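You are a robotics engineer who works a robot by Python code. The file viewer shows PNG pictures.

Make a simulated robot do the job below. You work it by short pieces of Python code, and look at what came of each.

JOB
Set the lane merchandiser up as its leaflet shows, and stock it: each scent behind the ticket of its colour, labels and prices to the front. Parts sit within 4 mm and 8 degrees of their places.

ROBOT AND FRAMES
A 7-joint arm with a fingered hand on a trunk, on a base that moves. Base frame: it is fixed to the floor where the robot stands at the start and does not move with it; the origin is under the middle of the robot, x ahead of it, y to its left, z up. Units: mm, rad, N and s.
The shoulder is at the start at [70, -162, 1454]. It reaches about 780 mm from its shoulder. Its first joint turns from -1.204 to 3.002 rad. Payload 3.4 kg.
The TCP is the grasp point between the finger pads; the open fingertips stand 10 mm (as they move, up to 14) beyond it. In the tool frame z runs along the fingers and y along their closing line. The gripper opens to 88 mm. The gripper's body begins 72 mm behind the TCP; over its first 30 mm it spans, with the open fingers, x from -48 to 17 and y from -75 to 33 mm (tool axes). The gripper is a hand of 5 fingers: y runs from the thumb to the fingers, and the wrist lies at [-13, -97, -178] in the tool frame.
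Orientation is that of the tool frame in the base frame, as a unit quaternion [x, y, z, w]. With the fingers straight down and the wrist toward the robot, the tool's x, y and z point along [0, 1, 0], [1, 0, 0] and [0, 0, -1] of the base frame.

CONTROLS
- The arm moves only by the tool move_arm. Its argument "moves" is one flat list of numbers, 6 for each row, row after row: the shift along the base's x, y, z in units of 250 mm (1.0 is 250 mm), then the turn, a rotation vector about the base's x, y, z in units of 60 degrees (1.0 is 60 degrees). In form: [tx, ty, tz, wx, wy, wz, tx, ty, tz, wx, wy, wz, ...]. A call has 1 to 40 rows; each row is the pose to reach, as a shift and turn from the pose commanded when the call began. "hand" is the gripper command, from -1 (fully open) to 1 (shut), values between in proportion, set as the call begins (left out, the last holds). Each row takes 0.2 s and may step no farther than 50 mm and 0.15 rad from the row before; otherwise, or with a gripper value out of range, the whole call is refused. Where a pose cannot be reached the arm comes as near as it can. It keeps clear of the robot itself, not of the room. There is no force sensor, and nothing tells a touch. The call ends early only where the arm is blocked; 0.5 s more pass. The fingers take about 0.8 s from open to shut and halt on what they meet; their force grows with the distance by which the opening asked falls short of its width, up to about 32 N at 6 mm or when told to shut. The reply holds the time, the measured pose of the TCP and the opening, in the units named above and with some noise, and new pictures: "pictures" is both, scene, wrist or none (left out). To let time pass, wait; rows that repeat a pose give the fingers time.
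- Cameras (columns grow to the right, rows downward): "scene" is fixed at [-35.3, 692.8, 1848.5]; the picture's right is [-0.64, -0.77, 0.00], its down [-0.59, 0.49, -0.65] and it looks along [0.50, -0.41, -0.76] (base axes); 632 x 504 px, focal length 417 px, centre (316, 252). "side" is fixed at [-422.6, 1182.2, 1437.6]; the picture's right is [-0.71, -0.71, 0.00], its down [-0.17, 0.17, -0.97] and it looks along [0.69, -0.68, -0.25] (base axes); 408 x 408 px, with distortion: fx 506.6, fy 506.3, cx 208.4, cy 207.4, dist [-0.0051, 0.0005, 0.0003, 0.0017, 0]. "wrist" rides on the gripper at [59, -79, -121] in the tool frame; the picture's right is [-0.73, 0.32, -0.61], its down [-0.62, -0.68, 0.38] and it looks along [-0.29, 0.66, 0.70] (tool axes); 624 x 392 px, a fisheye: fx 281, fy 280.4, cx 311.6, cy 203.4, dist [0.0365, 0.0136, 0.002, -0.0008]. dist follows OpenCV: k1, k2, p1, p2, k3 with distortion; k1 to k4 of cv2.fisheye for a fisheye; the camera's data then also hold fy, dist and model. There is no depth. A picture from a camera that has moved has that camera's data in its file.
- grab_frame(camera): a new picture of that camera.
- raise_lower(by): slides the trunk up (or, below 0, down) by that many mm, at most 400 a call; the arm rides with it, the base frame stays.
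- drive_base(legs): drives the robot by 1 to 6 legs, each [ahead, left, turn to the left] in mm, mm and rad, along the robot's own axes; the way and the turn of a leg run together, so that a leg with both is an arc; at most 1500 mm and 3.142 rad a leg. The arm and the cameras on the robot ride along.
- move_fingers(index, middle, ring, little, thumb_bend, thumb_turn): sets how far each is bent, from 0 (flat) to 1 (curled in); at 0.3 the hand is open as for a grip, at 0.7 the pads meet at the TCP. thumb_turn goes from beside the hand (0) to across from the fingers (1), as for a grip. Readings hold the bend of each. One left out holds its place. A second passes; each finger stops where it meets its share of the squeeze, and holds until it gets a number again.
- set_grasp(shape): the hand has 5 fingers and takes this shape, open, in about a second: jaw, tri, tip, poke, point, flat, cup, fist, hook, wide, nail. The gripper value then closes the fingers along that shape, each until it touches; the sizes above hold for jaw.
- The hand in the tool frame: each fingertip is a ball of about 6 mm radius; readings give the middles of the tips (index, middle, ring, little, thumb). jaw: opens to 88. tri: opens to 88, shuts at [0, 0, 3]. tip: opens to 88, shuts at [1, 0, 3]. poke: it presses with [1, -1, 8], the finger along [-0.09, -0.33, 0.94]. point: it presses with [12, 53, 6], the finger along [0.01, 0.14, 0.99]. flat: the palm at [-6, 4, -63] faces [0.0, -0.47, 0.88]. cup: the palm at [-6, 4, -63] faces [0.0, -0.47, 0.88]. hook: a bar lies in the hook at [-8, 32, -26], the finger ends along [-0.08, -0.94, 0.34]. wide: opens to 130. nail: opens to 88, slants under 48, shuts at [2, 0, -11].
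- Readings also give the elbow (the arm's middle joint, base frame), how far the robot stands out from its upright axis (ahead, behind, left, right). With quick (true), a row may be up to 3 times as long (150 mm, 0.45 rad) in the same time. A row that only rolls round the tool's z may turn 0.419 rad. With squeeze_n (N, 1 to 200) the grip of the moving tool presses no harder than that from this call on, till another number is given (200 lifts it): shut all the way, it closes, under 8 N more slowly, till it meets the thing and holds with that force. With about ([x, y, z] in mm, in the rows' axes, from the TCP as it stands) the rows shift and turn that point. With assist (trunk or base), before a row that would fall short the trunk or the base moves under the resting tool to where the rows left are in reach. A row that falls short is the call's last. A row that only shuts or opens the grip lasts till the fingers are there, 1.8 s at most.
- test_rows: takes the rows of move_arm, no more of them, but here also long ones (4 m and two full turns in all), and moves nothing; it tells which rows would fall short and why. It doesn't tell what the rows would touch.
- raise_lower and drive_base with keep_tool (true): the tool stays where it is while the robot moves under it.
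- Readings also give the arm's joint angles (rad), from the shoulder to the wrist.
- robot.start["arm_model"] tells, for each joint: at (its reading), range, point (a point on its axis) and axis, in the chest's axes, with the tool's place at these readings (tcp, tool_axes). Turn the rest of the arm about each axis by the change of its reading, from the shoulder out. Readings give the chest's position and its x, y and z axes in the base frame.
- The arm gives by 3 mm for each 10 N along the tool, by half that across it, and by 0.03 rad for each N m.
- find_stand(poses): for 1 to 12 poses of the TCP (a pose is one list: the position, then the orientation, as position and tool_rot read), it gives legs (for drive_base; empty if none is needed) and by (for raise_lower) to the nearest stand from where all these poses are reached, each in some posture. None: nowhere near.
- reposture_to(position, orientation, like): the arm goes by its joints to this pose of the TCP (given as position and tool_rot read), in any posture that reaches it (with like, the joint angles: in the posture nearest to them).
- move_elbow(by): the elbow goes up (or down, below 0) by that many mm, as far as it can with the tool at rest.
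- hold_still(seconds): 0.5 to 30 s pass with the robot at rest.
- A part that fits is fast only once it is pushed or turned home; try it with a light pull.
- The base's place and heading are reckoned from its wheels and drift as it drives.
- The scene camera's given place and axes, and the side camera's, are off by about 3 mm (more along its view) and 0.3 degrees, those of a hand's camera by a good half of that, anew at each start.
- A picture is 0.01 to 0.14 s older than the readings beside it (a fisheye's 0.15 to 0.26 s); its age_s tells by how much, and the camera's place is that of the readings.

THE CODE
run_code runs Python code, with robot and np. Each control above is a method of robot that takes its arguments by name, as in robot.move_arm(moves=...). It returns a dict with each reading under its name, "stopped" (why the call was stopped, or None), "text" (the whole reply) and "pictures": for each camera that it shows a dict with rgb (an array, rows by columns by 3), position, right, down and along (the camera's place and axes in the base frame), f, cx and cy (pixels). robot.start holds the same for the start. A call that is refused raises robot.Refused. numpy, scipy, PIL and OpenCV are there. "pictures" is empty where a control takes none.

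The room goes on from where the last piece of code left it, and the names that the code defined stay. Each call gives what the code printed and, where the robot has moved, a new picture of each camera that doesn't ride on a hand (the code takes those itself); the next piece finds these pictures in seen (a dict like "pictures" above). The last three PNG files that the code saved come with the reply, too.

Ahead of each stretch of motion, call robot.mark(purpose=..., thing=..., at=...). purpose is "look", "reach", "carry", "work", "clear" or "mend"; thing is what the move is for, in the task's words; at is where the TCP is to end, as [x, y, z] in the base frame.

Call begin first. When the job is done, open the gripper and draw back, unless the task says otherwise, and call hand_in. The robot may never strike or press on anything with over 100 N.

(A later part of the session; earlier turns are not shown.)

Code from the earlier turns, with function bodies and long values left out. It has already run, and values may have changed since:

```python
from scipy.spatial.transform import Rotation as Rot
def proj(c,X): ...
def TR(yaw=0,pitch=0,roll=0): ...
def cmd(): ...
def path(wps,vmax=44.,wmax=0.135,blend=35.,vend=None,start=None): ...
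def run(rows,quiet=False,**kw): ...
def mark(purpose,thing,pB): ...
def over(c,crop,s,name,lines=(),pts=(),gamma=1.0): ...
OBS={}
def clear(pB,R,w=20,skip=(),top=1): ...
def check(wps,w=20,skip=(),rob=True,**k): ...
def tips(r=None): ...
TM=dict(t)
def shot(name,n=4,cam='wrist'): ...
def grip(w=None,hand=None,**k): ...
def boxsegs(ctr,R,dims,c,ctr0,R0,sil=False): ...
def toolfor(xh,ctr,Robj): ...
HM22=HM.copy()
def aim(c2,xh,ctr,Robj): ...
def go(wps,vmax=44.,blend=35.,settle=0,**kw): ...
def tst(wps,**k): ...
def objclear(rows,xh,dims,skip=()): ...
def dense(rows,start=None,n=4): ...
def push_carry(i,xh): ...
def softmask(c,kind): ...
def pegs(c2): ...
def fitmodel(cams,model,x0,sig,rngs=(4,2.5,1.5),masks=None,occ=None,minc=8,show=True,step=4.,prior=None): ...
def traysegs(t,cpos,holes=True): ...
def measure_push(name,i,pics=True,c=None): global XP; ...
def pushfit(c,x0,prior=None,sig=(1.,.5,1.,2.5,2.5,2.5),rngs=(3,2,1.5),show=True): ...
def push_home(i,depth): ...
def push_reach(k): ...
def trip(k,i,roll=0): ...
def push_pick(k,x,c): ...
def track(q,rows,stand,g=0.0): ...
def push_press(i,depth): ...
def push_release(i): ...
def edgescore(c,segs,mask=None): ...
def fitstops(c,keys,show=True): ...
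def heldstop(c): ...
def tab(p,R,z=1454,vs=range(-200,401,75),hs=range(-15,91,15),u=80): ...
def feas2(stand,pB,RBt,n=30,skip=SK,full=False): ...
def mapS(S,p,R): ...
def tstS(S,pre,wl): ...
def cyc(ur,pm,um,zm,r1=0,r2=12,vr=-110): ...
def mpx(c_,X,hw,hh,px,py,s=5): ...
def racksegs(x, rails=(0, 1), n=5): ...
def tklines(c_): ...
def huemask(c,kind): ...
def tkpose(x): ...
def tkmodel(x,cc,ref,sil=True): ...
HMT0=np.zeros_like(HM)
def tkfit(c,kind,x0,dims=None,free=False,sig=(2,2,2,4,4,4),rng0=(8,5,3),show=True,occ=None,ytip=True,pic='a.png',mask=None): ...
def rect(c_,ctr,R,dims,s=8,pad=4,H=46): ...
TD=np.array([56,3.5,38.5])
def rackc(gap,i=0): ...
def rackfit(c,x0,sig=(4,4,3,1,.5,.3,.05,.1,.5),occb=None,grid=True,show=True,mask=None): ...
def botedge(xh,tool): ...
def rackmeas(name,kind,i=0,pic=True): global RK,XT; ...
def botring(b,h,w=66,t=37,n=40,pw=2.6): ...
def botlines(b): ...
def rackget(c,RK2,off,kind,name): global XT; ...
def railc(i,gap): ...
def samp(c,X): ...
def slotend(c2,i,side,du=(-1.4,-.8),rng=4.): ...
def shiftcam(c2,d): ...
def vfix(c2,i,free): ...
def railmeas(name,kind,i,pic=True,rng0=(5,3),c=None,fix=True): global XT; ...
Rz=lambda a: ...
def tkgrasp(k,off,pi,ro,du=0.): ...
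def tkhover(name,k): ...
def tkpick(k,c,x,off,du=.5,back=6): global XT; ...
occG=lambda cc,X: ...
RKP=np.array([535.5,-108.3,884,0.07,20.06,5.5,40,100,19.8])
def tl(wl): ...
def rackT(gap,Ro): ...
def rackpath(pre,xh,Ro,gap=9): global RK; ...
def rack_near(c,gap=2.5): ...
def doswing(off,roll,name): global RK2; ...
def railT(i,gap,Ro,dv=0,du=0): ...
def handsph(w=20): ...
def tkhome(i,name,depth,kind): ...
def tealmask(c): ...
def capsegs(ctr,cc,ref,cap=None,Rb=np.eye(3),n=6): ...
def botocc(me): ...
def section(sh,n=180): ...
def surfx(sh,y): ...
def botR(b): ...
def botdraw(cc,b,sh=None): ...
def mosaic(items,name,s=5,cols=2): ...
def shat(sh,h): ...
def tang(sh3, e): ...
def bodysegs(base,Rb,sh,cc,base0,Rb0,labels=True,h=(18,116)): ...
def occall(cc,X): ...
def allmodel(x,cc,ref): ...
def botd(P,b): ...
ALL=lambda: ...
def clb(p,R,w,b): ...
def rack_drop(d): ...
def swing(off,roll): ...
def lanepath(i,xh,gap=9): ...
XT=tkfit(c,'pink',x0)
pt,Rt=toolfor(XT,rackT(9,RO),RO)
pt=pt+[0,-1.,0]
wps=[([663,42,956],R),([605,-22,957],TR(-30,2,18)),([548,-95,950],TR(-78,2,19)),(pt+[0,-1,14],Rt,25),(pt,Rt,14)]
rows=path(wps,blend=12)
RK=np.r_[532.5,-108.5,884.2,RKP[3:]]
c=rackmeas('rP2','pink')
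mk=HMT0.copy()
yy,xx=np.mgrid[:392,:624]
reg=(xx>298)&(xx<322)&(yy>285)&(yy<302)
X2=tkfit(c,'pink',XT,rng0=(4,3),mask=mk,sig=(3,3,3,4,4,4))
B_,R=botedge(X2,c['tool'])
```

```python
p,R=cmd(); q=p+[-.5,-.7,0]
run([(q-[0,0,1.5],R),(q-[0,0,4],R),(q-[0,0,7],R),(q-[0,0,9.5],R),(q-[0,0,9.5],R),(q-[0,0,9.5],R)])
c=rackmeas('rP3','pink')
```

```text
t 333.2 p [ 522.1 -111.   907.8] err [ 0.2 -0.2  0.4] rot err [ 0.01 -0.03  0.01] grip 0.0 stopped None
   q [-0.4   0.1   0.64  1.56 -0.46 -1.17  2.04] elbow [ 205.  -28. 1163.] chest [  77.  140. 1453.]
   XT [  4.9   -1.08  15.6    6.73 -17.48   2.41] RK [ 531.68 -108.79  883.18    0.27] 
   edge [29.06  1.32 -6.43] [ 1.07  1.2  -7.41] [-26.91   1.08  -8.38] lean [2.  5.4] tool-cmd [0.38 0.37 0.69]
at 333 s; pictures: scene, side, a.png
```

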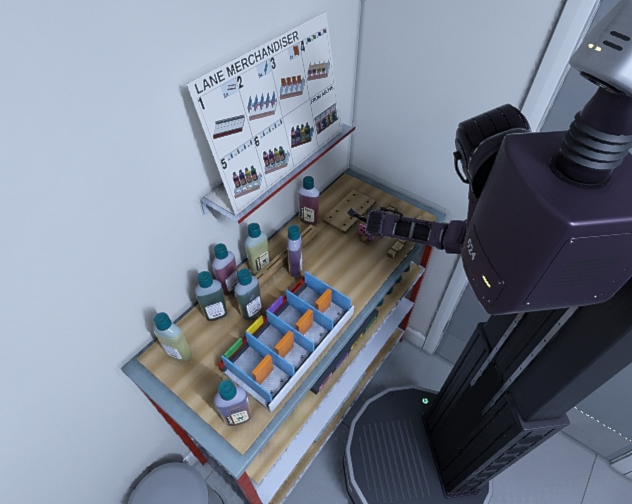

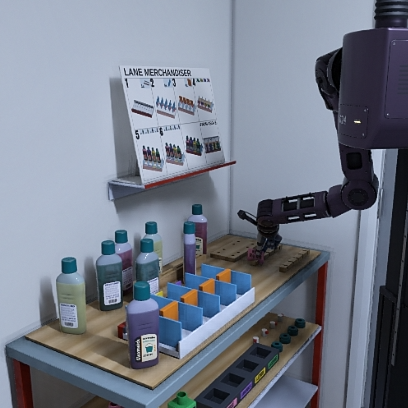

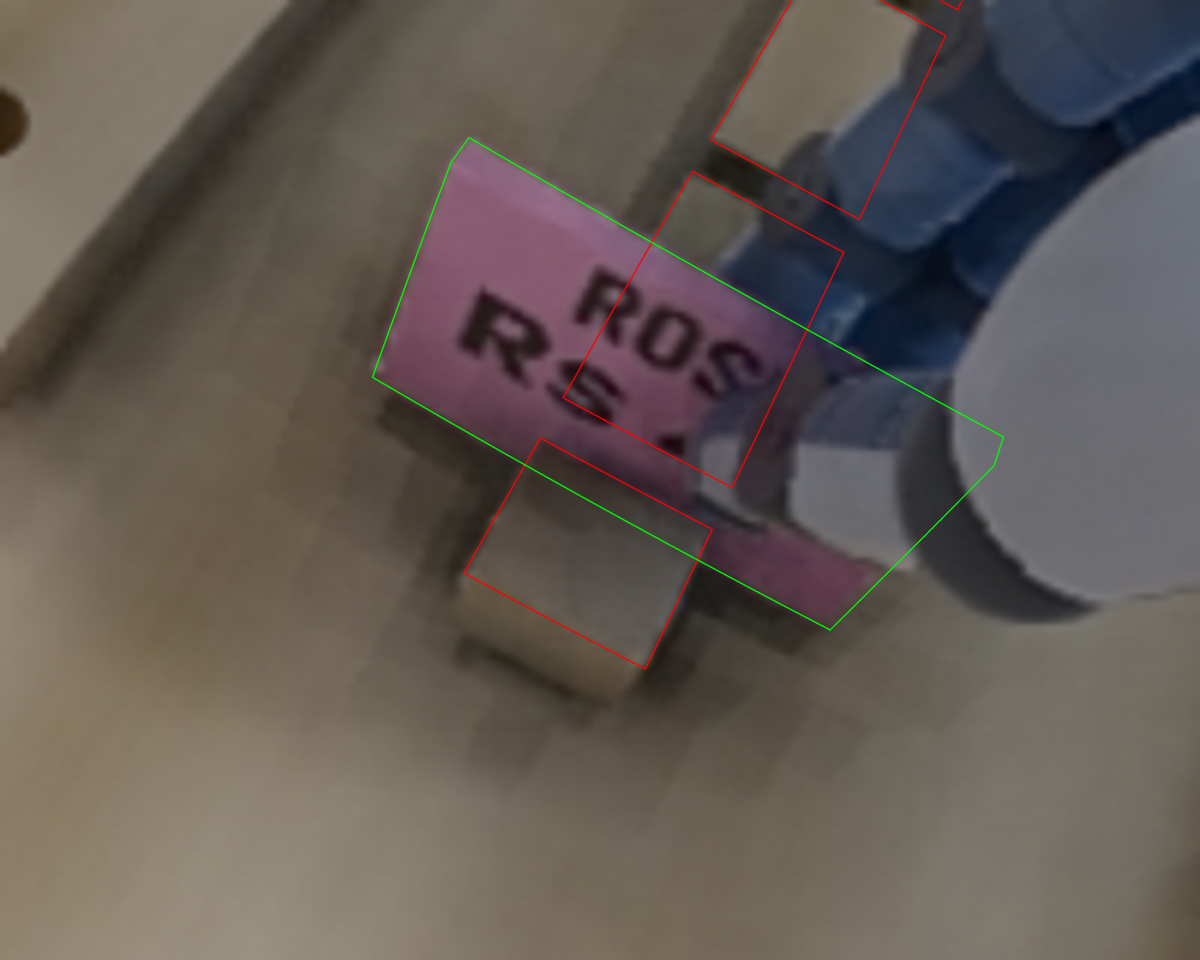

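```python
rack_drop(2.4)
off,ro=9,-5
p,R=cmd(); ph=np.array([533.5-off,-108.5,934])
wps=[(p+[0,0,26],R,20),([555,-108,947],TR(-48,2,10)),([585,-108,950],TR(0,0,0)),([562,-108,946],TR(48,0,ro/2)),(ph,TR(90,2,ro))]
r,rows=tst(wps,blend=14); print(len(rows),r['text'].split('\n')[0]); print(min(clear(p_,R_,26,skip=('rack',)) for p_,R_ in rows)); assert r['text'].startswith('every')
mark('reach','ticket',ph-[0,0,29]); go(wps,blend=14,settle=2)
c=shot('sP',6)
RK2=rackfit(c,np.r_[534.5,-108.5,884.2,RKP[3:]],sig=(4,4,3,1,.05,.05,.02,.05,.1),occb=(np.array([535,-108.5,893]),TR(90),TD),mask=HM22); print(RK2[:4],c['tool'][0])
ctr=np.array([RK2[0]+.5,RK2[1],RK2[2]-10+TD[2]/2])
over(c,(150,150,400,370),5,'a.png',lines=[[s[0],s[1]] for s in racksegs(RK2)]+[([a,b],(0,255,0)) for a,b in boxsegs(ctr,TR(90),TD,c,ctr,TR(90),True)],gamma=.7)
```

```text
tips [[6.3, 18.6, 4.1], [-7.4, 18.4, 3.6], [-21.2, -5.1, -48.1], [-31.7, -7.1, -53.7], [0.4, -19.5, 3.5]] bend [0.58, 0.58, 0.96, 0.98, 0.59, 1.0] w 24.4
27 every row is in reach
(44.2, 'bench')
t 341.4 p [ 523.5 -109.7  934.1] err [-1.  -1.2  0.1] rot err [0.05 0.19 0.19] grip 24.5 stopped None
   q [-0.73  1.11 -0.23  1.01 -0.27  0.83  0.65] elbow [ 379. -171. 1331.] chest [  78.  139. 1453.]
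   fit n [342] med|r| [0.15] sd [0.04 0.05 0.08 0.02 0.03 0.03 0.02 0.04 0.07]
[ 535.46 -107.84  882.92    0.23] [ 524.25 -109.33  933.36]
at 341 s; pictures: scene, side, a.png
```

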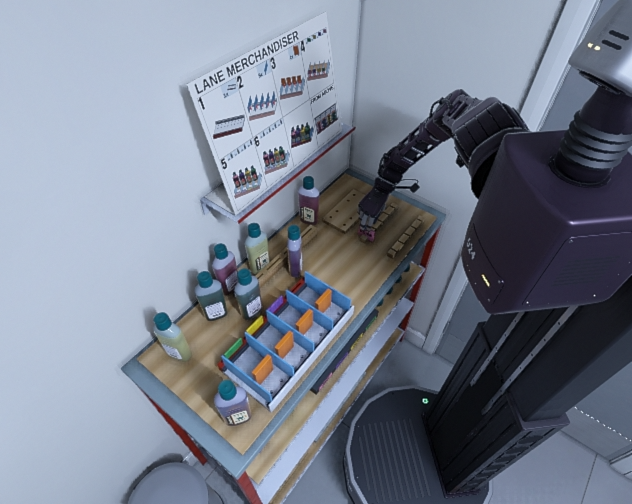

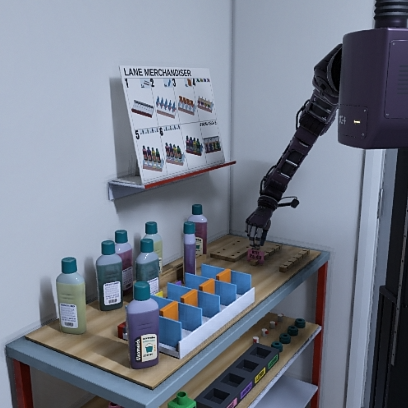

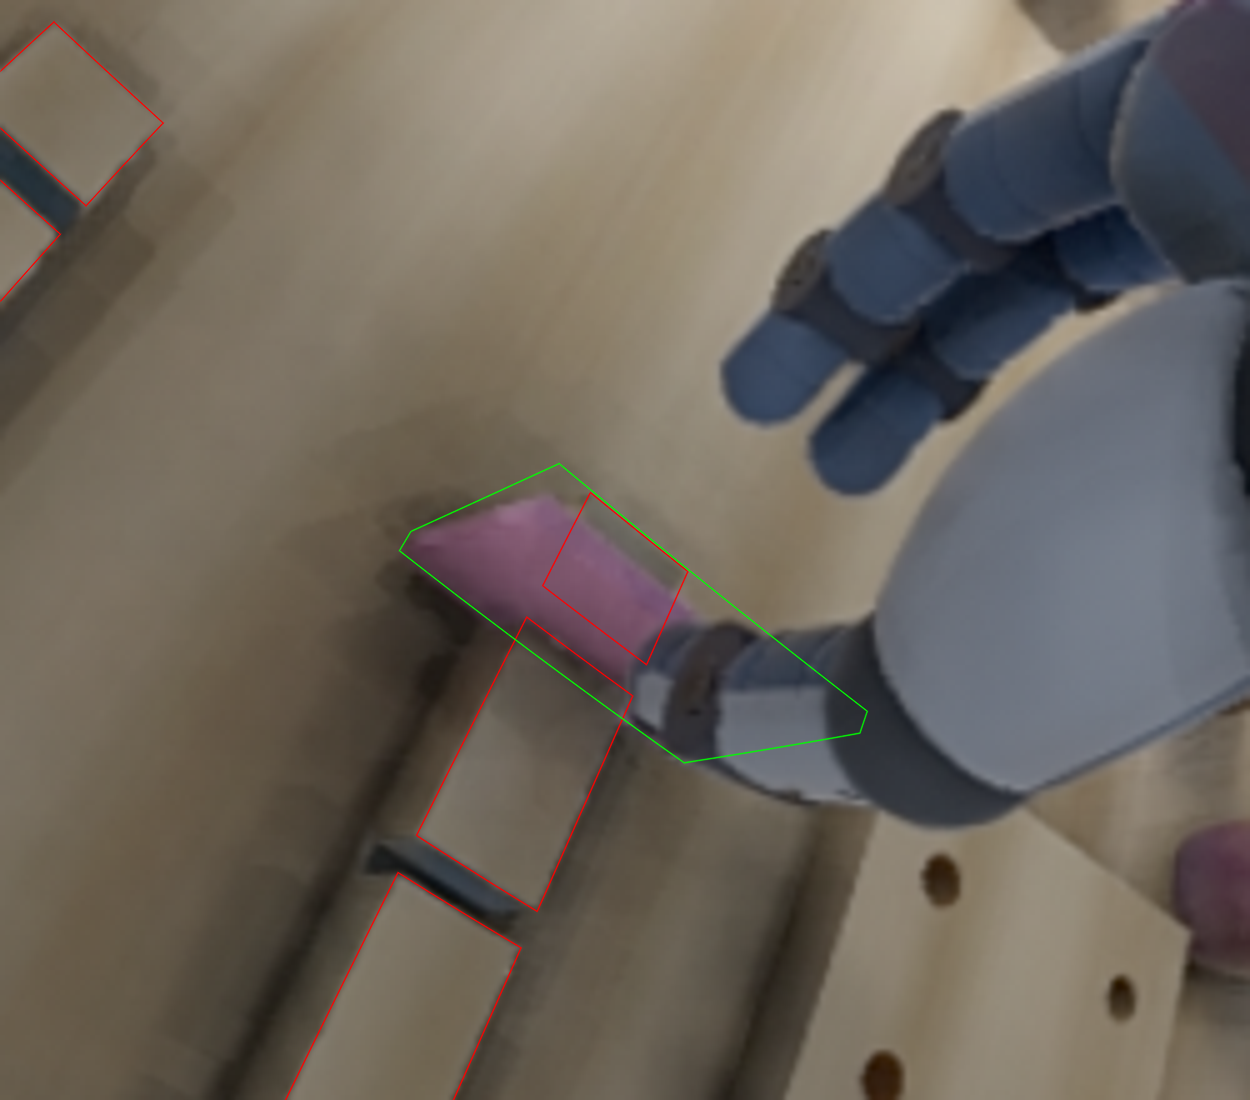

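```python
d=c['cmd'][0]-c['tool'][0]; R=c['cmd'][1]
p=np.array([RK2[0]+.5-off,RK2[1]+0.2,RK2[2]-10+TD[2]-6.8])+d*.7
mark('reach','ticket',p)
go([(p+[0,0,14],R,16),(p,R,10)],blend=4)
grip(hand=1,squeeze_n=6); OBS.pop('track',None)
mark('carry','ticket',p+[0,0,32])
go([(p+[0,0,15],None,8),(p+[0,0,32],None,16)],blend=4,settle=1); tips()
c=shot('gP2',6); Ro=R.T@TR(90); x0=np.r_[Ro@[-off,0,12.5]+[0,-1.3,0],np.degrees(Rot.from_matrix(Ro).as_rotvec())+[3,0,0]]
XT=tkfit(c,'pink',x0); print(x0,XT)
```

```text
t 342.4 p [ 525.8 -107.1  905.4] err [-1.3  0.   0.3] rot err [0.18 0.29 0.08] grip 24.5 stopped None
   q [-0.52  1.02 -0.34  0.81 -0.36  0.92  0.65] elbow [ 375. -152. 1296.] chest [  78.  139. 1453.]
   tips [[7.2, 3.8, 3.3], [-6.7, 5.3, 3.8], [-21.1, -5.3, -47.0], [-30.0, -7.0, -53.0], [1.2, -7.9, 2.7]] bend [0.67, 0.7, 0.96, 0.97, 0.7, 1.0] w 0.1
t 344.7 p [ 525.6 -106.9  937.8] err [-1.6  0.2  0.7] rot err [ 0.06  0.19 -0.04] grip 0.1 stopped None
   q [-0.74  1.13 -0.23  1.03 -0.26  0.82  0.66] elbow [ 380. -172. 1332.] chest [  78.  139. 1453.]
   tips [[7.9, 5.0, 3.9], [-6.7, 5.3, 3.8], [-20.5, -6.2, -53.1], [-31.5, -4.6, -58.3], [1.2, -7.9, 2.7]] bend [0.69, 0.7, 1.0, 1.0, 0.7, 1.0] w 0.1
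   fit n [86] med|r| [0.1] sd [0.21 0.32 0.54 0.22 0.2  0.18]
[-7.88 -1.74 13.23  5.    5.   -0.09] [-9.1  -1.39 13.78  3.57  7.26 -0.41]
at 345 s; pictures: scene, side, a.png
```

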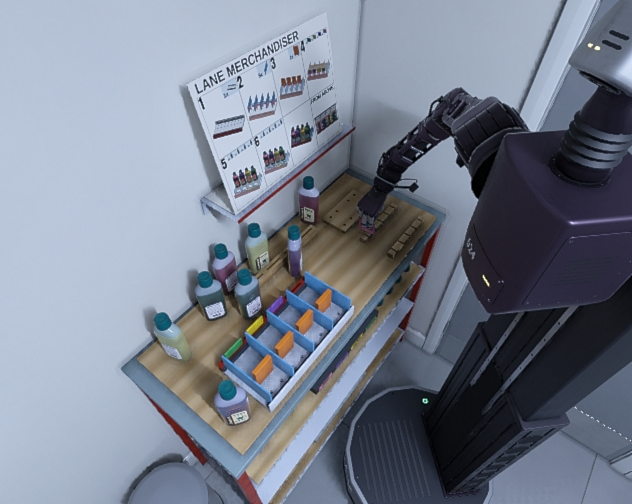

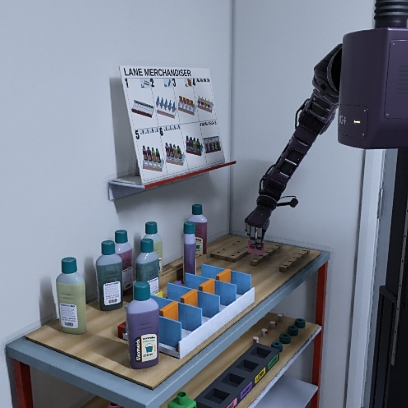

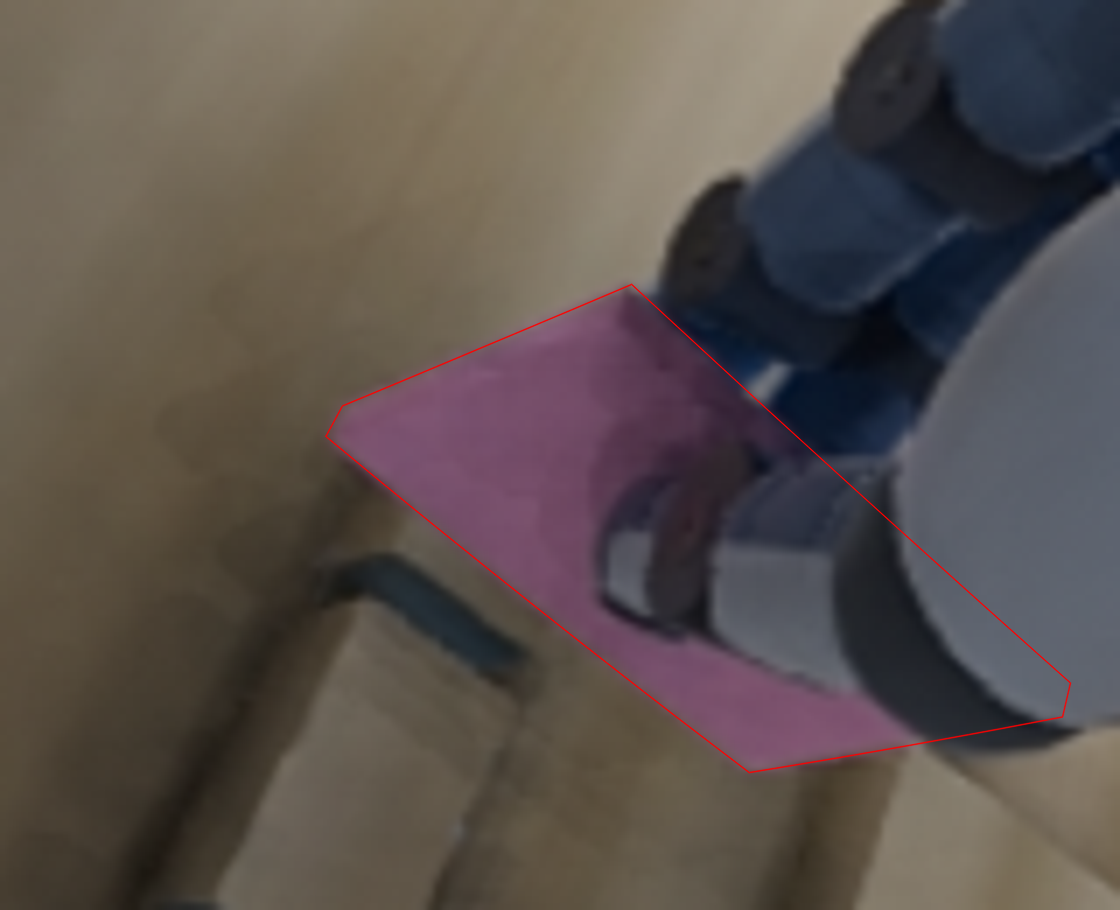

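```python
pt,Rt=toolfor(XT,railc(0,8),TR(0)); pt=pt+[1.,-2.8,-1.]
wps=[([545,-50,975],TR(58,4,-3)),([530,105,1000],TR(18,6,-5)),([553,pt[1]-6,992],Rt,25),(pt+[-1,-1,28],Rt,20),(pt,Rt,14)]
check(wps,w=4,skip=('rail',),blend=12)
rows=path(wps,blend=12); cl=[clear(p_,R_,4,skip=('rail',)) for p_,R_ in rows]; print(cl); print(objclear(rows,XT,TD,('rail',)))
print(clear(pt-[1,-2.8,17],Rt,16,skip=('rail',),top=4))
```

```text
rows 20 marg 0.05 j 1 q2min 0.23 qend [-0.09  0.23 -0.05  1.62 -0.43 -1.16  0.96] hand (16.9, 'purpleB') arm 146
   every row is in reach
[(49.6, 'rack'), (56.7, 'rack'), (66.3, 'rack'), (77.1, 'rack'), (89.8, 'rack'), (105.1, 'bench'), (96.4, 'purpleB'), (78.5, 'purpleB'), (65.4, 'purpleB'), (58.3, 'purpleB'), (53.6, 'purpleB'), (44.9, 'd0'), (40.2, 'purpleB'), (39.0, 'purpleB'), (41.6, 'purpleB'), (32.1, 'purpleB'), (21.7, 'purpleB'), (19.0, 'purpleB'), (17.6, 'purpleB'), (16.9, 'purpleB')]
(3.0, 'd0')
[(11.2, 'd1'), (15.4, 'd0'), (19.4, 'purpleB'), (27.6, 'r1')]
at 345 s; pictures: scene, side
```

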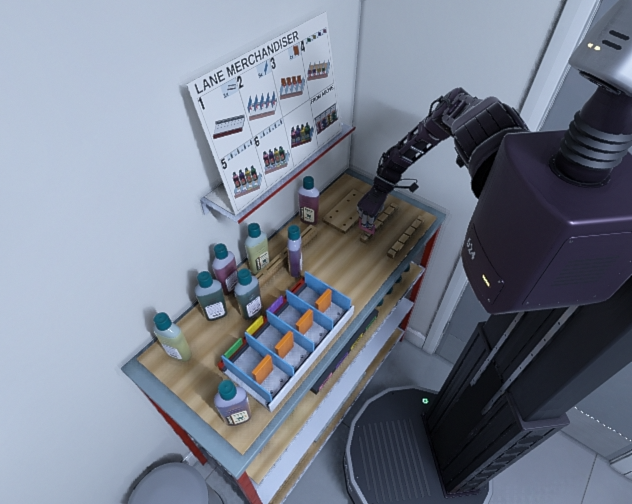

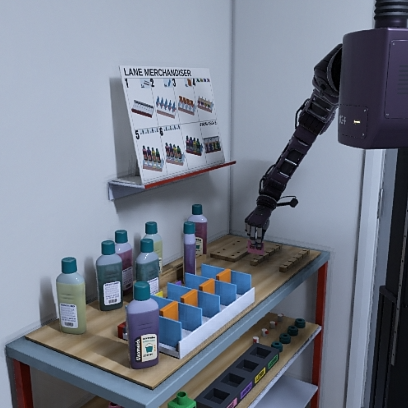

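```python
wps=[([545,-50,975],TR(58,4,-3)),([530,105,1000],TR(18,6,-5)),([555,pt[1]+1,994],Rt,25),(pt+[-1,0,28],Rt,20),(pt,Rt,14)]
rows=path(wps,blend=12); print(objclear(rows,XT,TD,('rail',)))
mark('carry','ticket',pt-[0,0,18]); go(wps,blend=12,settle=2)
c2=railmeas('tP1','pink',0)
```

```text
(7.4, 'd0')
t 349.3 p [575.5 201.9 935. ] err [ 1.1 -0.7 -1.2] rot err [-0.02 -0.03 -0.05] grip 0.1 stopped None
   q [-0.09  0.22 -0.05  1.61 -0.43 -1.15  0.96] elbow [ 289.   28. 1152.] chest [  78.  140. 1453.]
   slot ends [(-0.49, 33)]
   XT [-9.02 -1.6  14.14  3.56  8.85 -1.95] e [-0.51 -1.87 -1.71 -0.05 -0.15  0.01] 
   edge [ 0.12 28.61  7.57] [0.89 0.63 6.84] [  1.66 -27.35   6.12] lean [-0.2  1.5] tool-cmd [0.17 2.91 0.2 ] clear (15.9, 'd1')
at 349 s; pictures: scene, side, a.png
```

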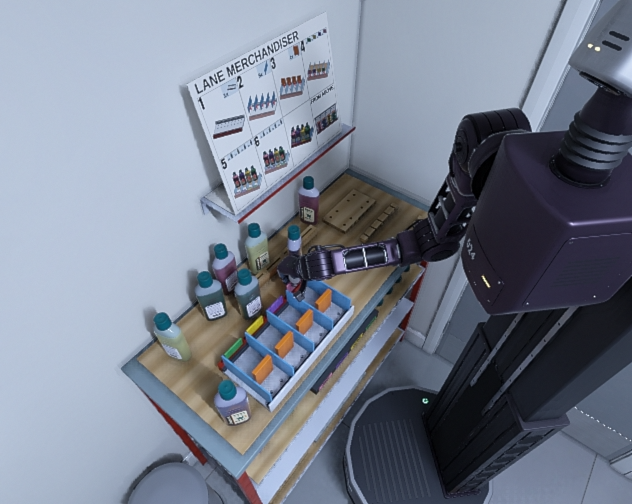

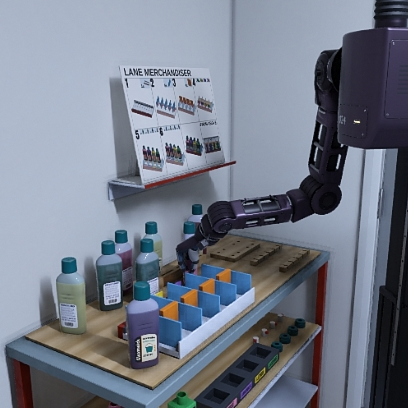

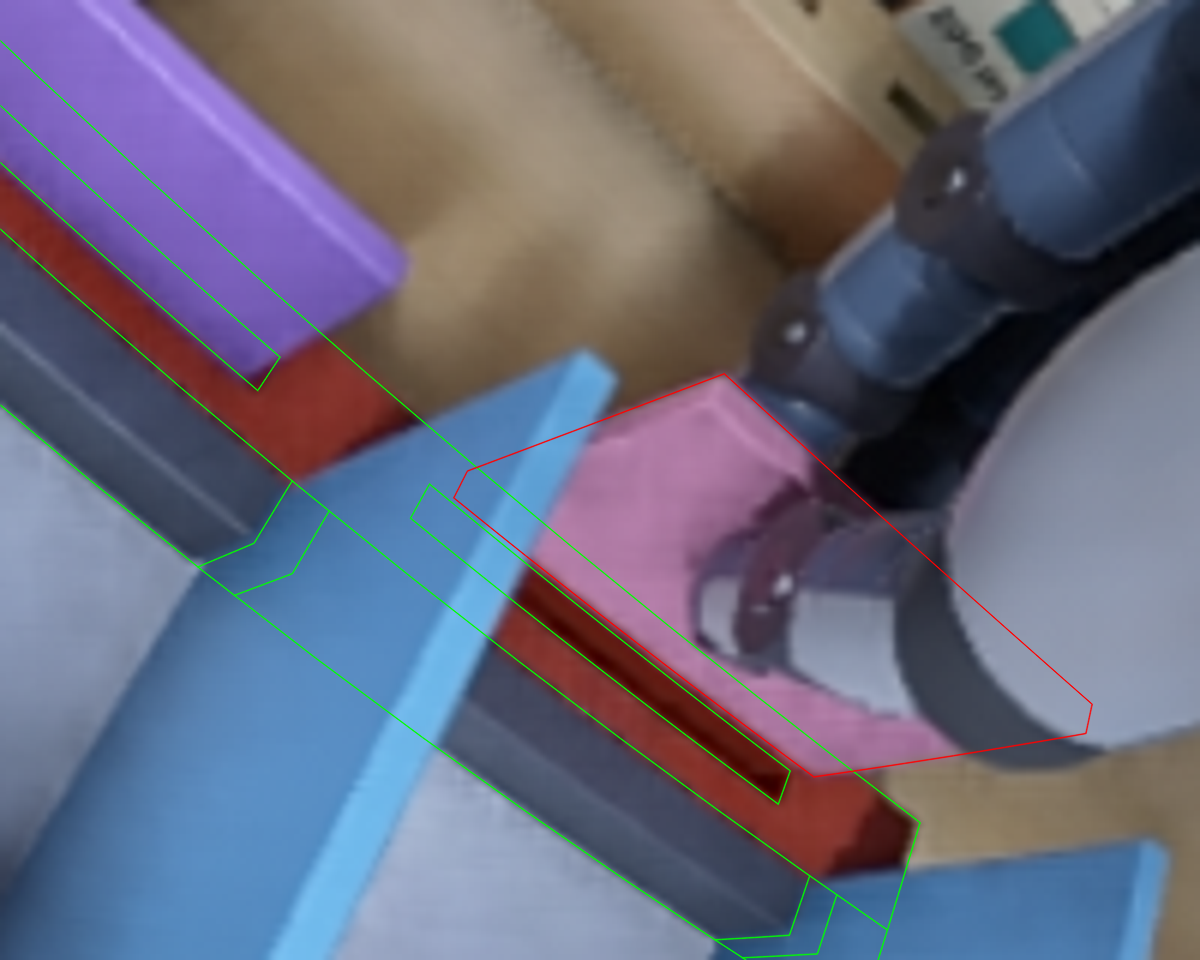

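```python
Xo=np.array([-9.1,-1.39,13.78,3.57,7.26,-0.41])
for X_ in (Xo,XT):
    B_,R_=botedge(X_,c2['tool']); print(B_-railc(0,-TD[2]/2), proj(c2,B_).round(1).tolist())
XT=(Xo+XT)/2
p,R=aim(c2,XT,railc(0,2.5),TR(0)); p0,R0=cmd(); print(p-p0,np.degrees(Rot.from_matrix(R@R0.T).as_rotvec()))
go([(p+[0,-.3,1.5],R,7),(p+[0,-.3,0],R,4)],blend=1,settle=2)
c2=railmeas('tP2','pink',0,rng0=(3,))
B_,R_=botedge(Xo,c2['tool']); print(B_-railc(0,-TD[2]/2))
```

```text
[[  1.11  28.08   7.19]
 [  1.11   0.08   7.22]
 [  1.11 -27.92   7.25]] [[247.2, 249.7], [279.0, 275.6], [307.3, 297.7]]
[[  0.12  28.61   7.57]
 [  0.89   0.63   6.84]
 [  1.66 -27.35   6.12]] [[246.3, 250.2], [277.9, 275.5], [305.8, 296.8]]
[-0.94  0.03 -4.66] [-0.71 -0.16 -0.79]
t 350.8 p [574.1 201.1 931.6] err [ 0.7 -1.3  0.1] rot err [ 0.27 -0.1   0.26] grip 0.1 stopped None
   q [-0.09  0.22 -0.05  1.6  -0.45 -1.15  0.97] elbow [ 285.   28. 1151.] chest [  78.  140. 1453.]
   slot ends [(-0.57, 30)]
   XT [-8.8  -1.87 13.69  3.31  8.96 -1.95] e [ 0.05 -2.91 -0.57 -0.01 -0.15 -0.07] 
   edge [-0.67 28.21  4.38] [-0.13  0.22  3.8 ] [  0.41 -27.77   3.22] lean [0.2 1.2] tool-cmd [0.32 2.66 1.35] clear (15.2, 'd1')
[[  0.54  27.35   3.56]
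 [  0.29  -0.65   3.78]
 [  0.04 -28.65   4.01]]
at 351 s; pictures: scene, side, a.png
```

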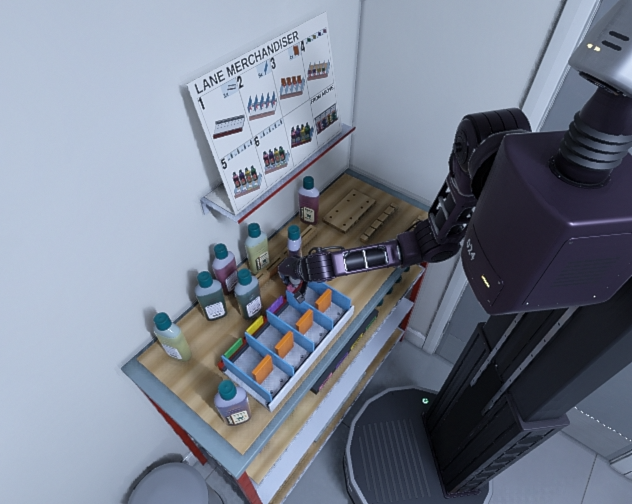

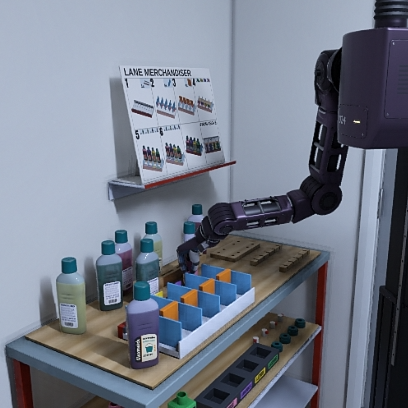

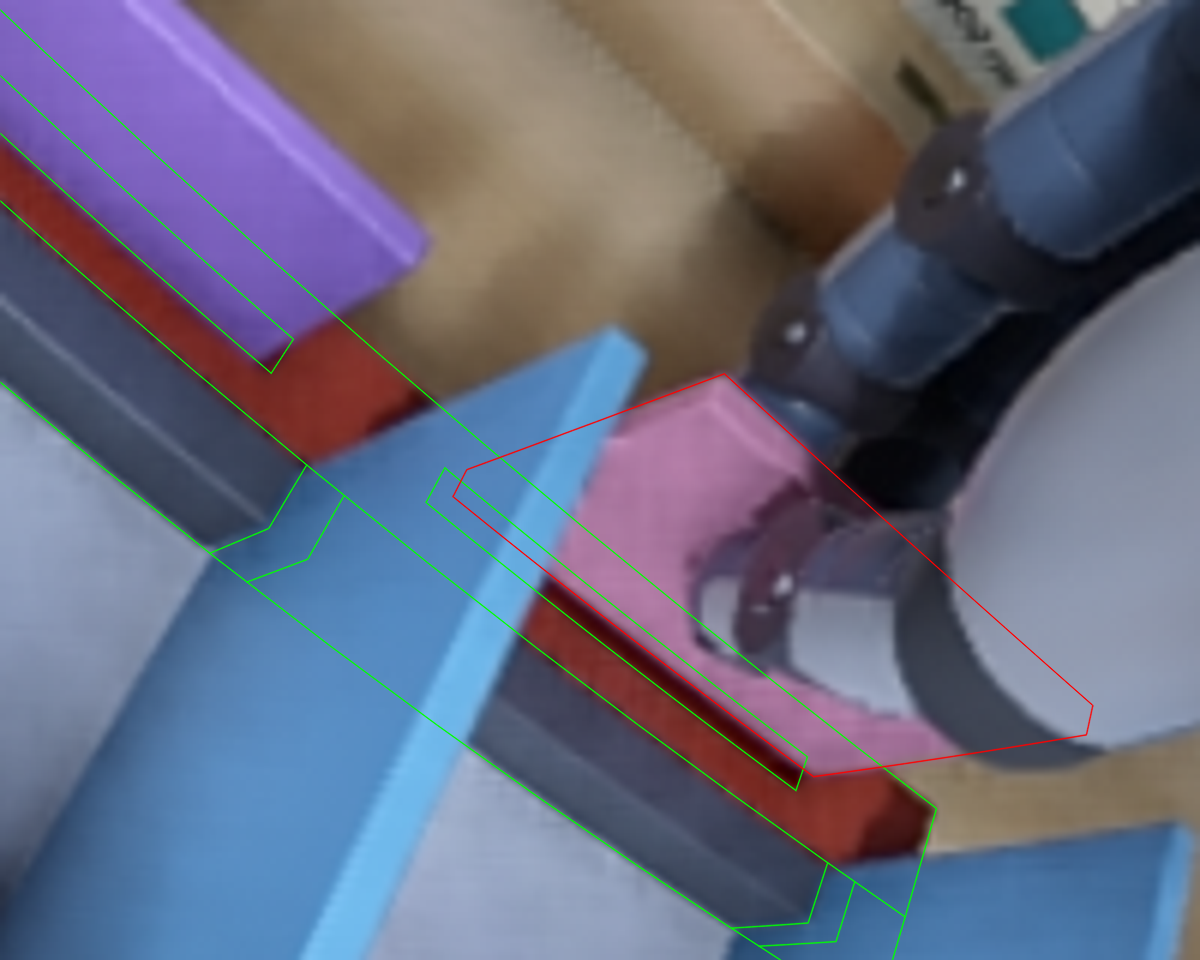

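```python
p,R=cmd(); q=p+[0,0,0]
mark('work','ticket',q-[0,0,14])
run([(q-[0,0,2],R),(q-[0,0,4.5],R),(q-[0,0,7.5],R),(q-[0,0,7.5],R),(q-[0,0,7.5],R)])
c2=railmeas('tP3','pink',0,rng0=(3,),fix=False)
```

```text
t 352.1 p [573.8 205.5 925.8] err [0.3 3.2 1.8] rot err [ 0.42 -0.1   0.51] grip 0.1 stopped None
   q [-0.08  0.21 -0.05  1.56 -0.46 -1.12  0.99] elbow [ 288.   31. 1149.] chest [  77.  141. 1454.]
   XT [-8.54 -0.75 13.99  2.45  0.44  2.35] e [ 0.32 -2.4  -0.51  0.08 -0.21 -0.13] 
   edge [ 2.89 27.31 -6.76] [ 1.22 -0.43 -3.3 ] [ -0.45 -28.16   0.16] lean [ 1.  -7.2] tool-cmd [0.23 4.6  1.87] clear (11.6, 'd1')
at 352 s; pictures: scene, side, a.png
```

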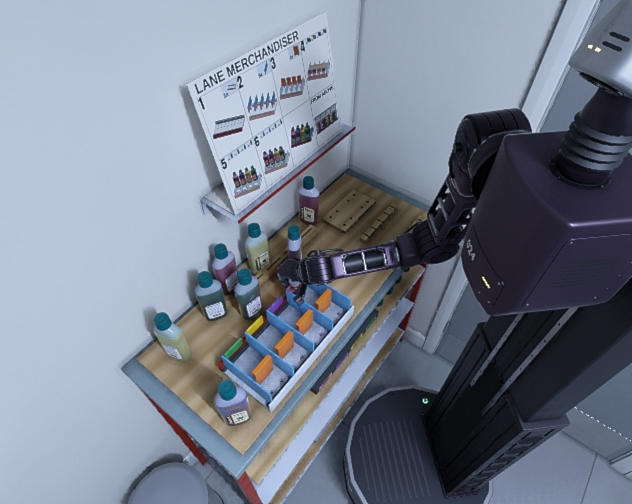

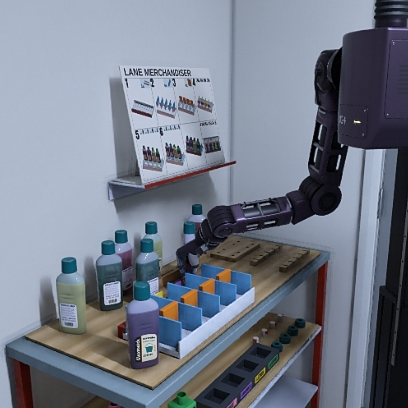

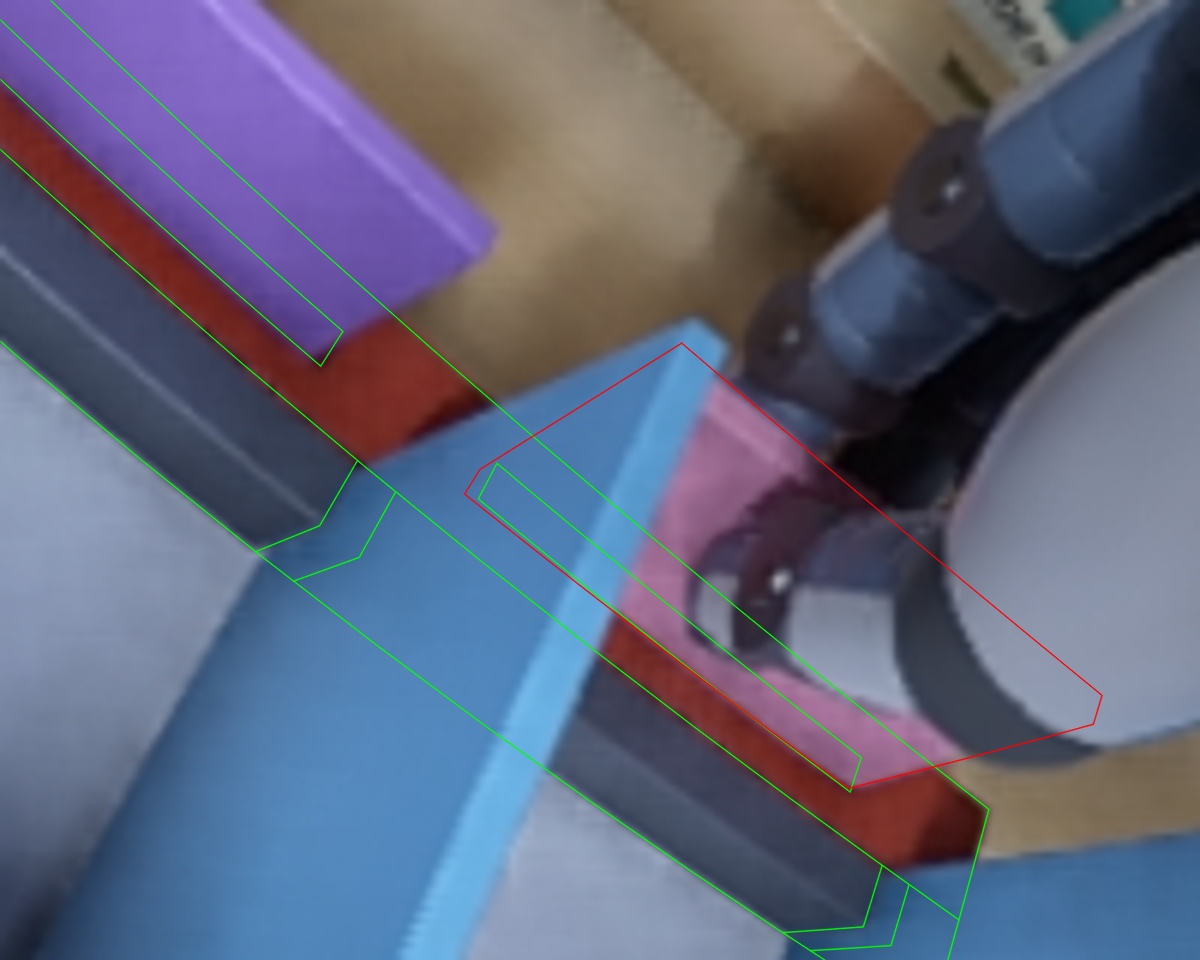

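```python
print(TM)
p,R=cmd(); q=p+[-.3,5.3,1.5]
mark('mend','ticket',q)
run([(p+[0,2,1.5],R),(p+[-.2,4,2],R),(q,R),(q,R),(q,R)]); tips()
c2=railmeas('tP4','pink',0,rng0=(3,),fix=False)
```

```text
{'P': 78.2387538733194, 'hs': 18.034323232110385, 'dr': -37.53858563998192, 'a1': 84.05393727680996, 'a2': 92.0495263636078, 'a3': 107.47658340149009, 'h': 13.2, 'sw': 4.932977081458123, 'at': 99.75161748285554, 'tw': 4.657266580108405, 'tl': 57.301126163275825, 'L': 168.48321022126507, 'a4': -52.56221243165869, 'a5': -60.429087109273816, 'a6': -64.15681854846927, 'h2': 13.5, 'h3': 24.0, 'hr': 4.170420810589371}
t 353.2 p [573.6 206.4 925.2] err [ 0.4 -1.3 -0.3] rot err [ 0.18 -0.17  0.26] grip 0.1 stopped None
   q [-0.08  0.21 -0.06  1.56 -0.47 -1.13  0.99] elbow [ 284.   33. 1148.] chest [  79.  139. 1453.]
   tips [[8.3, 4.0, 4.0], [-7.0, 5.4, 3.8], [-22.4, -4.7, -55.3], [-30.6, -4.6, -58.9], [1.2, -7.9, 2.7]] bend [0.69, 0.7, 1.0, 1.0, 0.7, 1.0] w 0.1
   XT [-7.92 -0.   14.14 -0.75  0.04  3.21] e [ 0.3  -1.6  -1.18  0.06 -0.22 -0.06] 
   edge [ 3.72 28.45 -7.37] [ 1.59  0.77 -3.71] [ -0.55 -26.9   -0.05] lean [ 4.2 -7.8] tool-cmd [-0.89  0.18  0.04] clear (10.5, 'd1')
at 353 s; pictures: scene, side, a.png
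```

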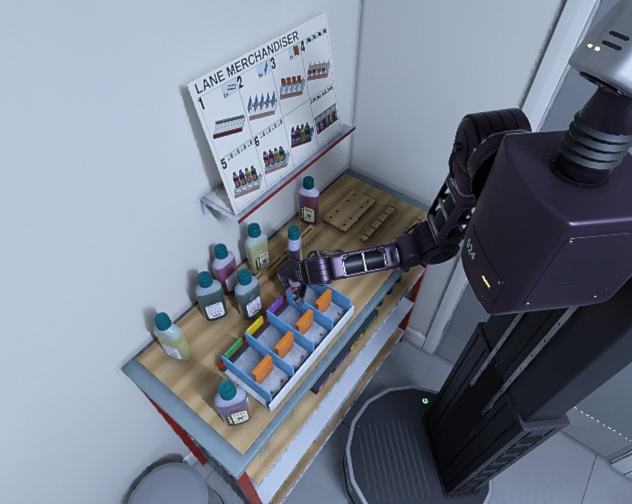

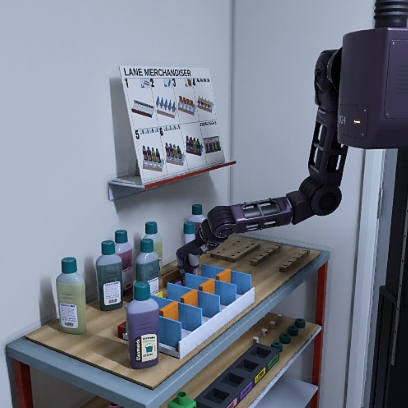

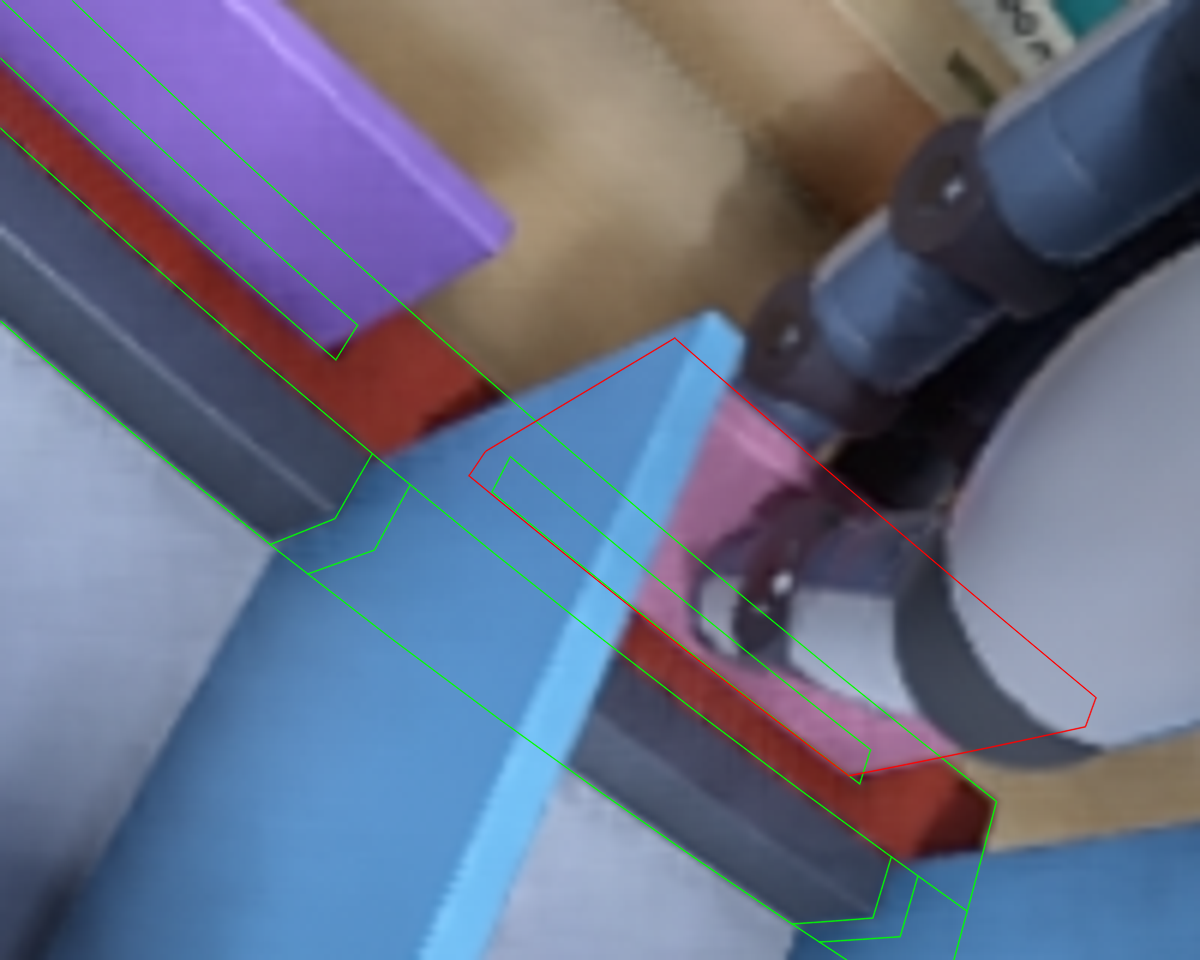

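```python
p,R=cmd(); piv=np.array([p[0],p[1]-9,895.])
def rot_about(p,R,piv,deg):
    Q=Rot.from_euler('x',deg,degrees=True).as_matrix(); return piv+Q@(p-piv),Q@R
mark('work','ticket',p+[0,-2,-7.5])
rows=[]
for a,dz,dv in ((1.5,1,0),(3,2.7,-.4),(4,4.8,-.8),(4,4.8,-.8),(4,4.8,-.8)):
    p_,R_=rot_about(p,R,piv,a); rows.append((p_+[0,dv,-dz],R_))
print(rows[-1][0]-p, clear(rows[-1][0]-[0,0,3.5],rows[-1][1],16,skip=('rail',),top=3))
run(rows); tips()
c2=railmeas('tP5','pink',0,rng0=(3,),fix=False)
```

```text
[ 0.   -2.95 -4.25] [(11.1, 'd0'), (13.0, 'd1'), (16.1, 'purpleB')]
t 354.3 p [573.3 204.8 921.5] err [0.2 0.1 0.2] rot err [ 0.23  0.1  -0.05] grip 0.1 stopped None
   q [-0.11  0.22 -0.03  1.57 -0.42 -1.07  1.01] elbow [ 281.   27. 1152.] chest [  79.  139. 1453.]
   tips [[8.3, 4.0, 4.0], [-6.6, 3.9, 4.0], [-22.4, -4.7, -55.3], [-30.6, -4.6, -58.9], [1.2, -7.9, 2.7]] bend [0.69, 0.7, 1.0, 1.0, 0.7, 1.0] w 0.1
   XT [-6.93 -0.77 14.8   4.43 -1.23  1.4 ] e [-0.1  -2.17 -1.37  0.03 -0.13  0.02] 
   edge [ -0.21  29.42 -10.21] [-1.66  1.56 -7.75] [ -3.11 -26.29  -5.29] lean [-1.2 -5. ] tool-cmd [-1.57  1.09  1.81] clear (13.6, 'd1')
at 354 s; pictures: scene, side, a.png
```

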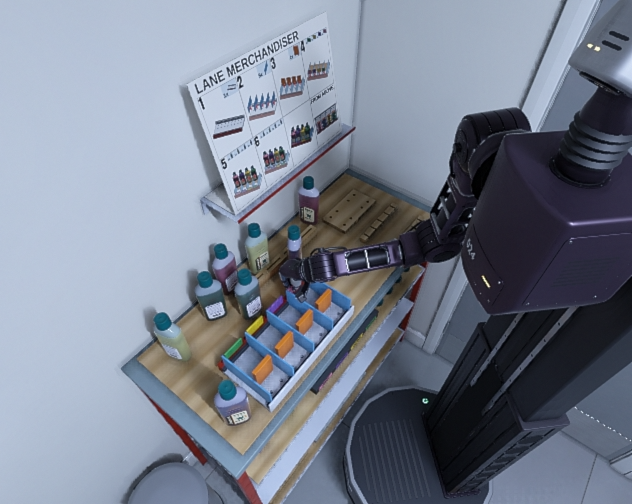

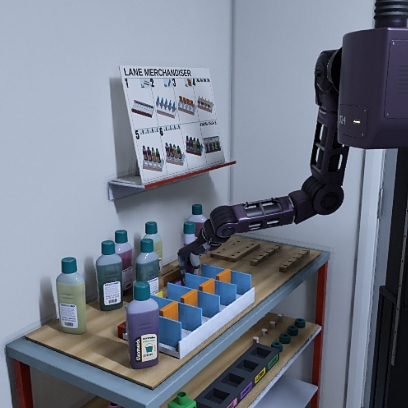

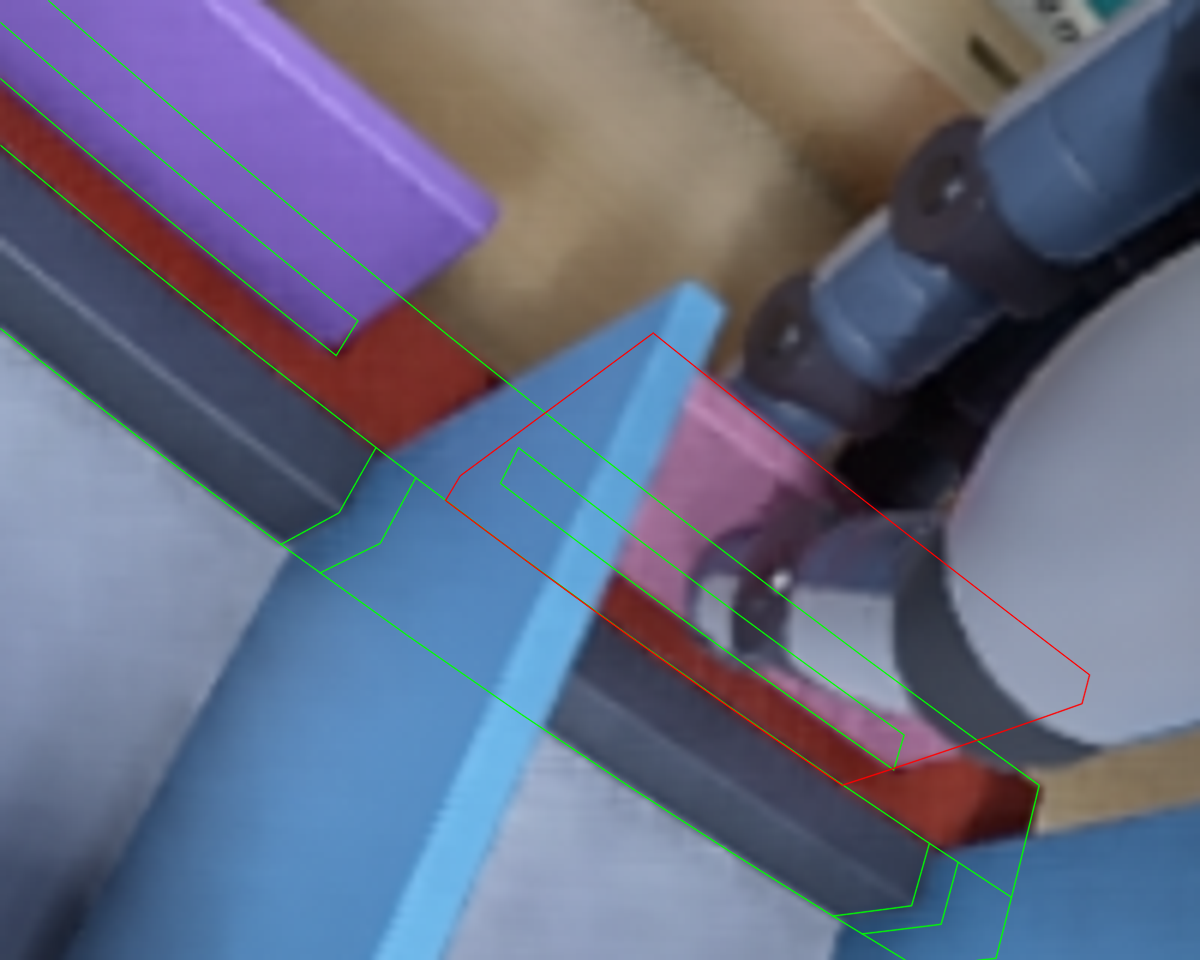

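```python
XT=np.array([-8.3,-1.3,14,3,3,0.])
tkhome(0,'tP6',3.8,'pink')
```

```text
t 355.2 p [572.  204.3 919.3] err [-1.1 -0.4  1.8] rot err [ 0.12 -0.14 -0.12] grip 0.1 stopped None
   q [-0.1   0.21 -0.03  1.56 -0.43 -1.06  1.01] elbow [ 282.   29. 1150.] chest [  78.  139. 1453.]
   tips [[8.3, 4.0, 4.0], [-6.6, 3.9, 4.0], [-22.4, -4.7, -55.3], [-30.6, -4.6, -58.9], [1.2, -7.9, 2.7]] bend [0.69, 0.7, 1.0, 1.0, 0.7, 1.0] w 0.1
   tips [[7.4, 14.5, 3.0], [-7.3, 14.1, 4.1], [-20.9, -6.6, -48.4], [-31.7, -7.3, -55.0], [-0.4, -15.6, 2.2]] bend [0.62, 0.62, 0.97, 0.99, 0.61, 1.0] w 18.0
[571.65 206.51 918.25]
at 357 s; pictures: scene, side, a.png
```

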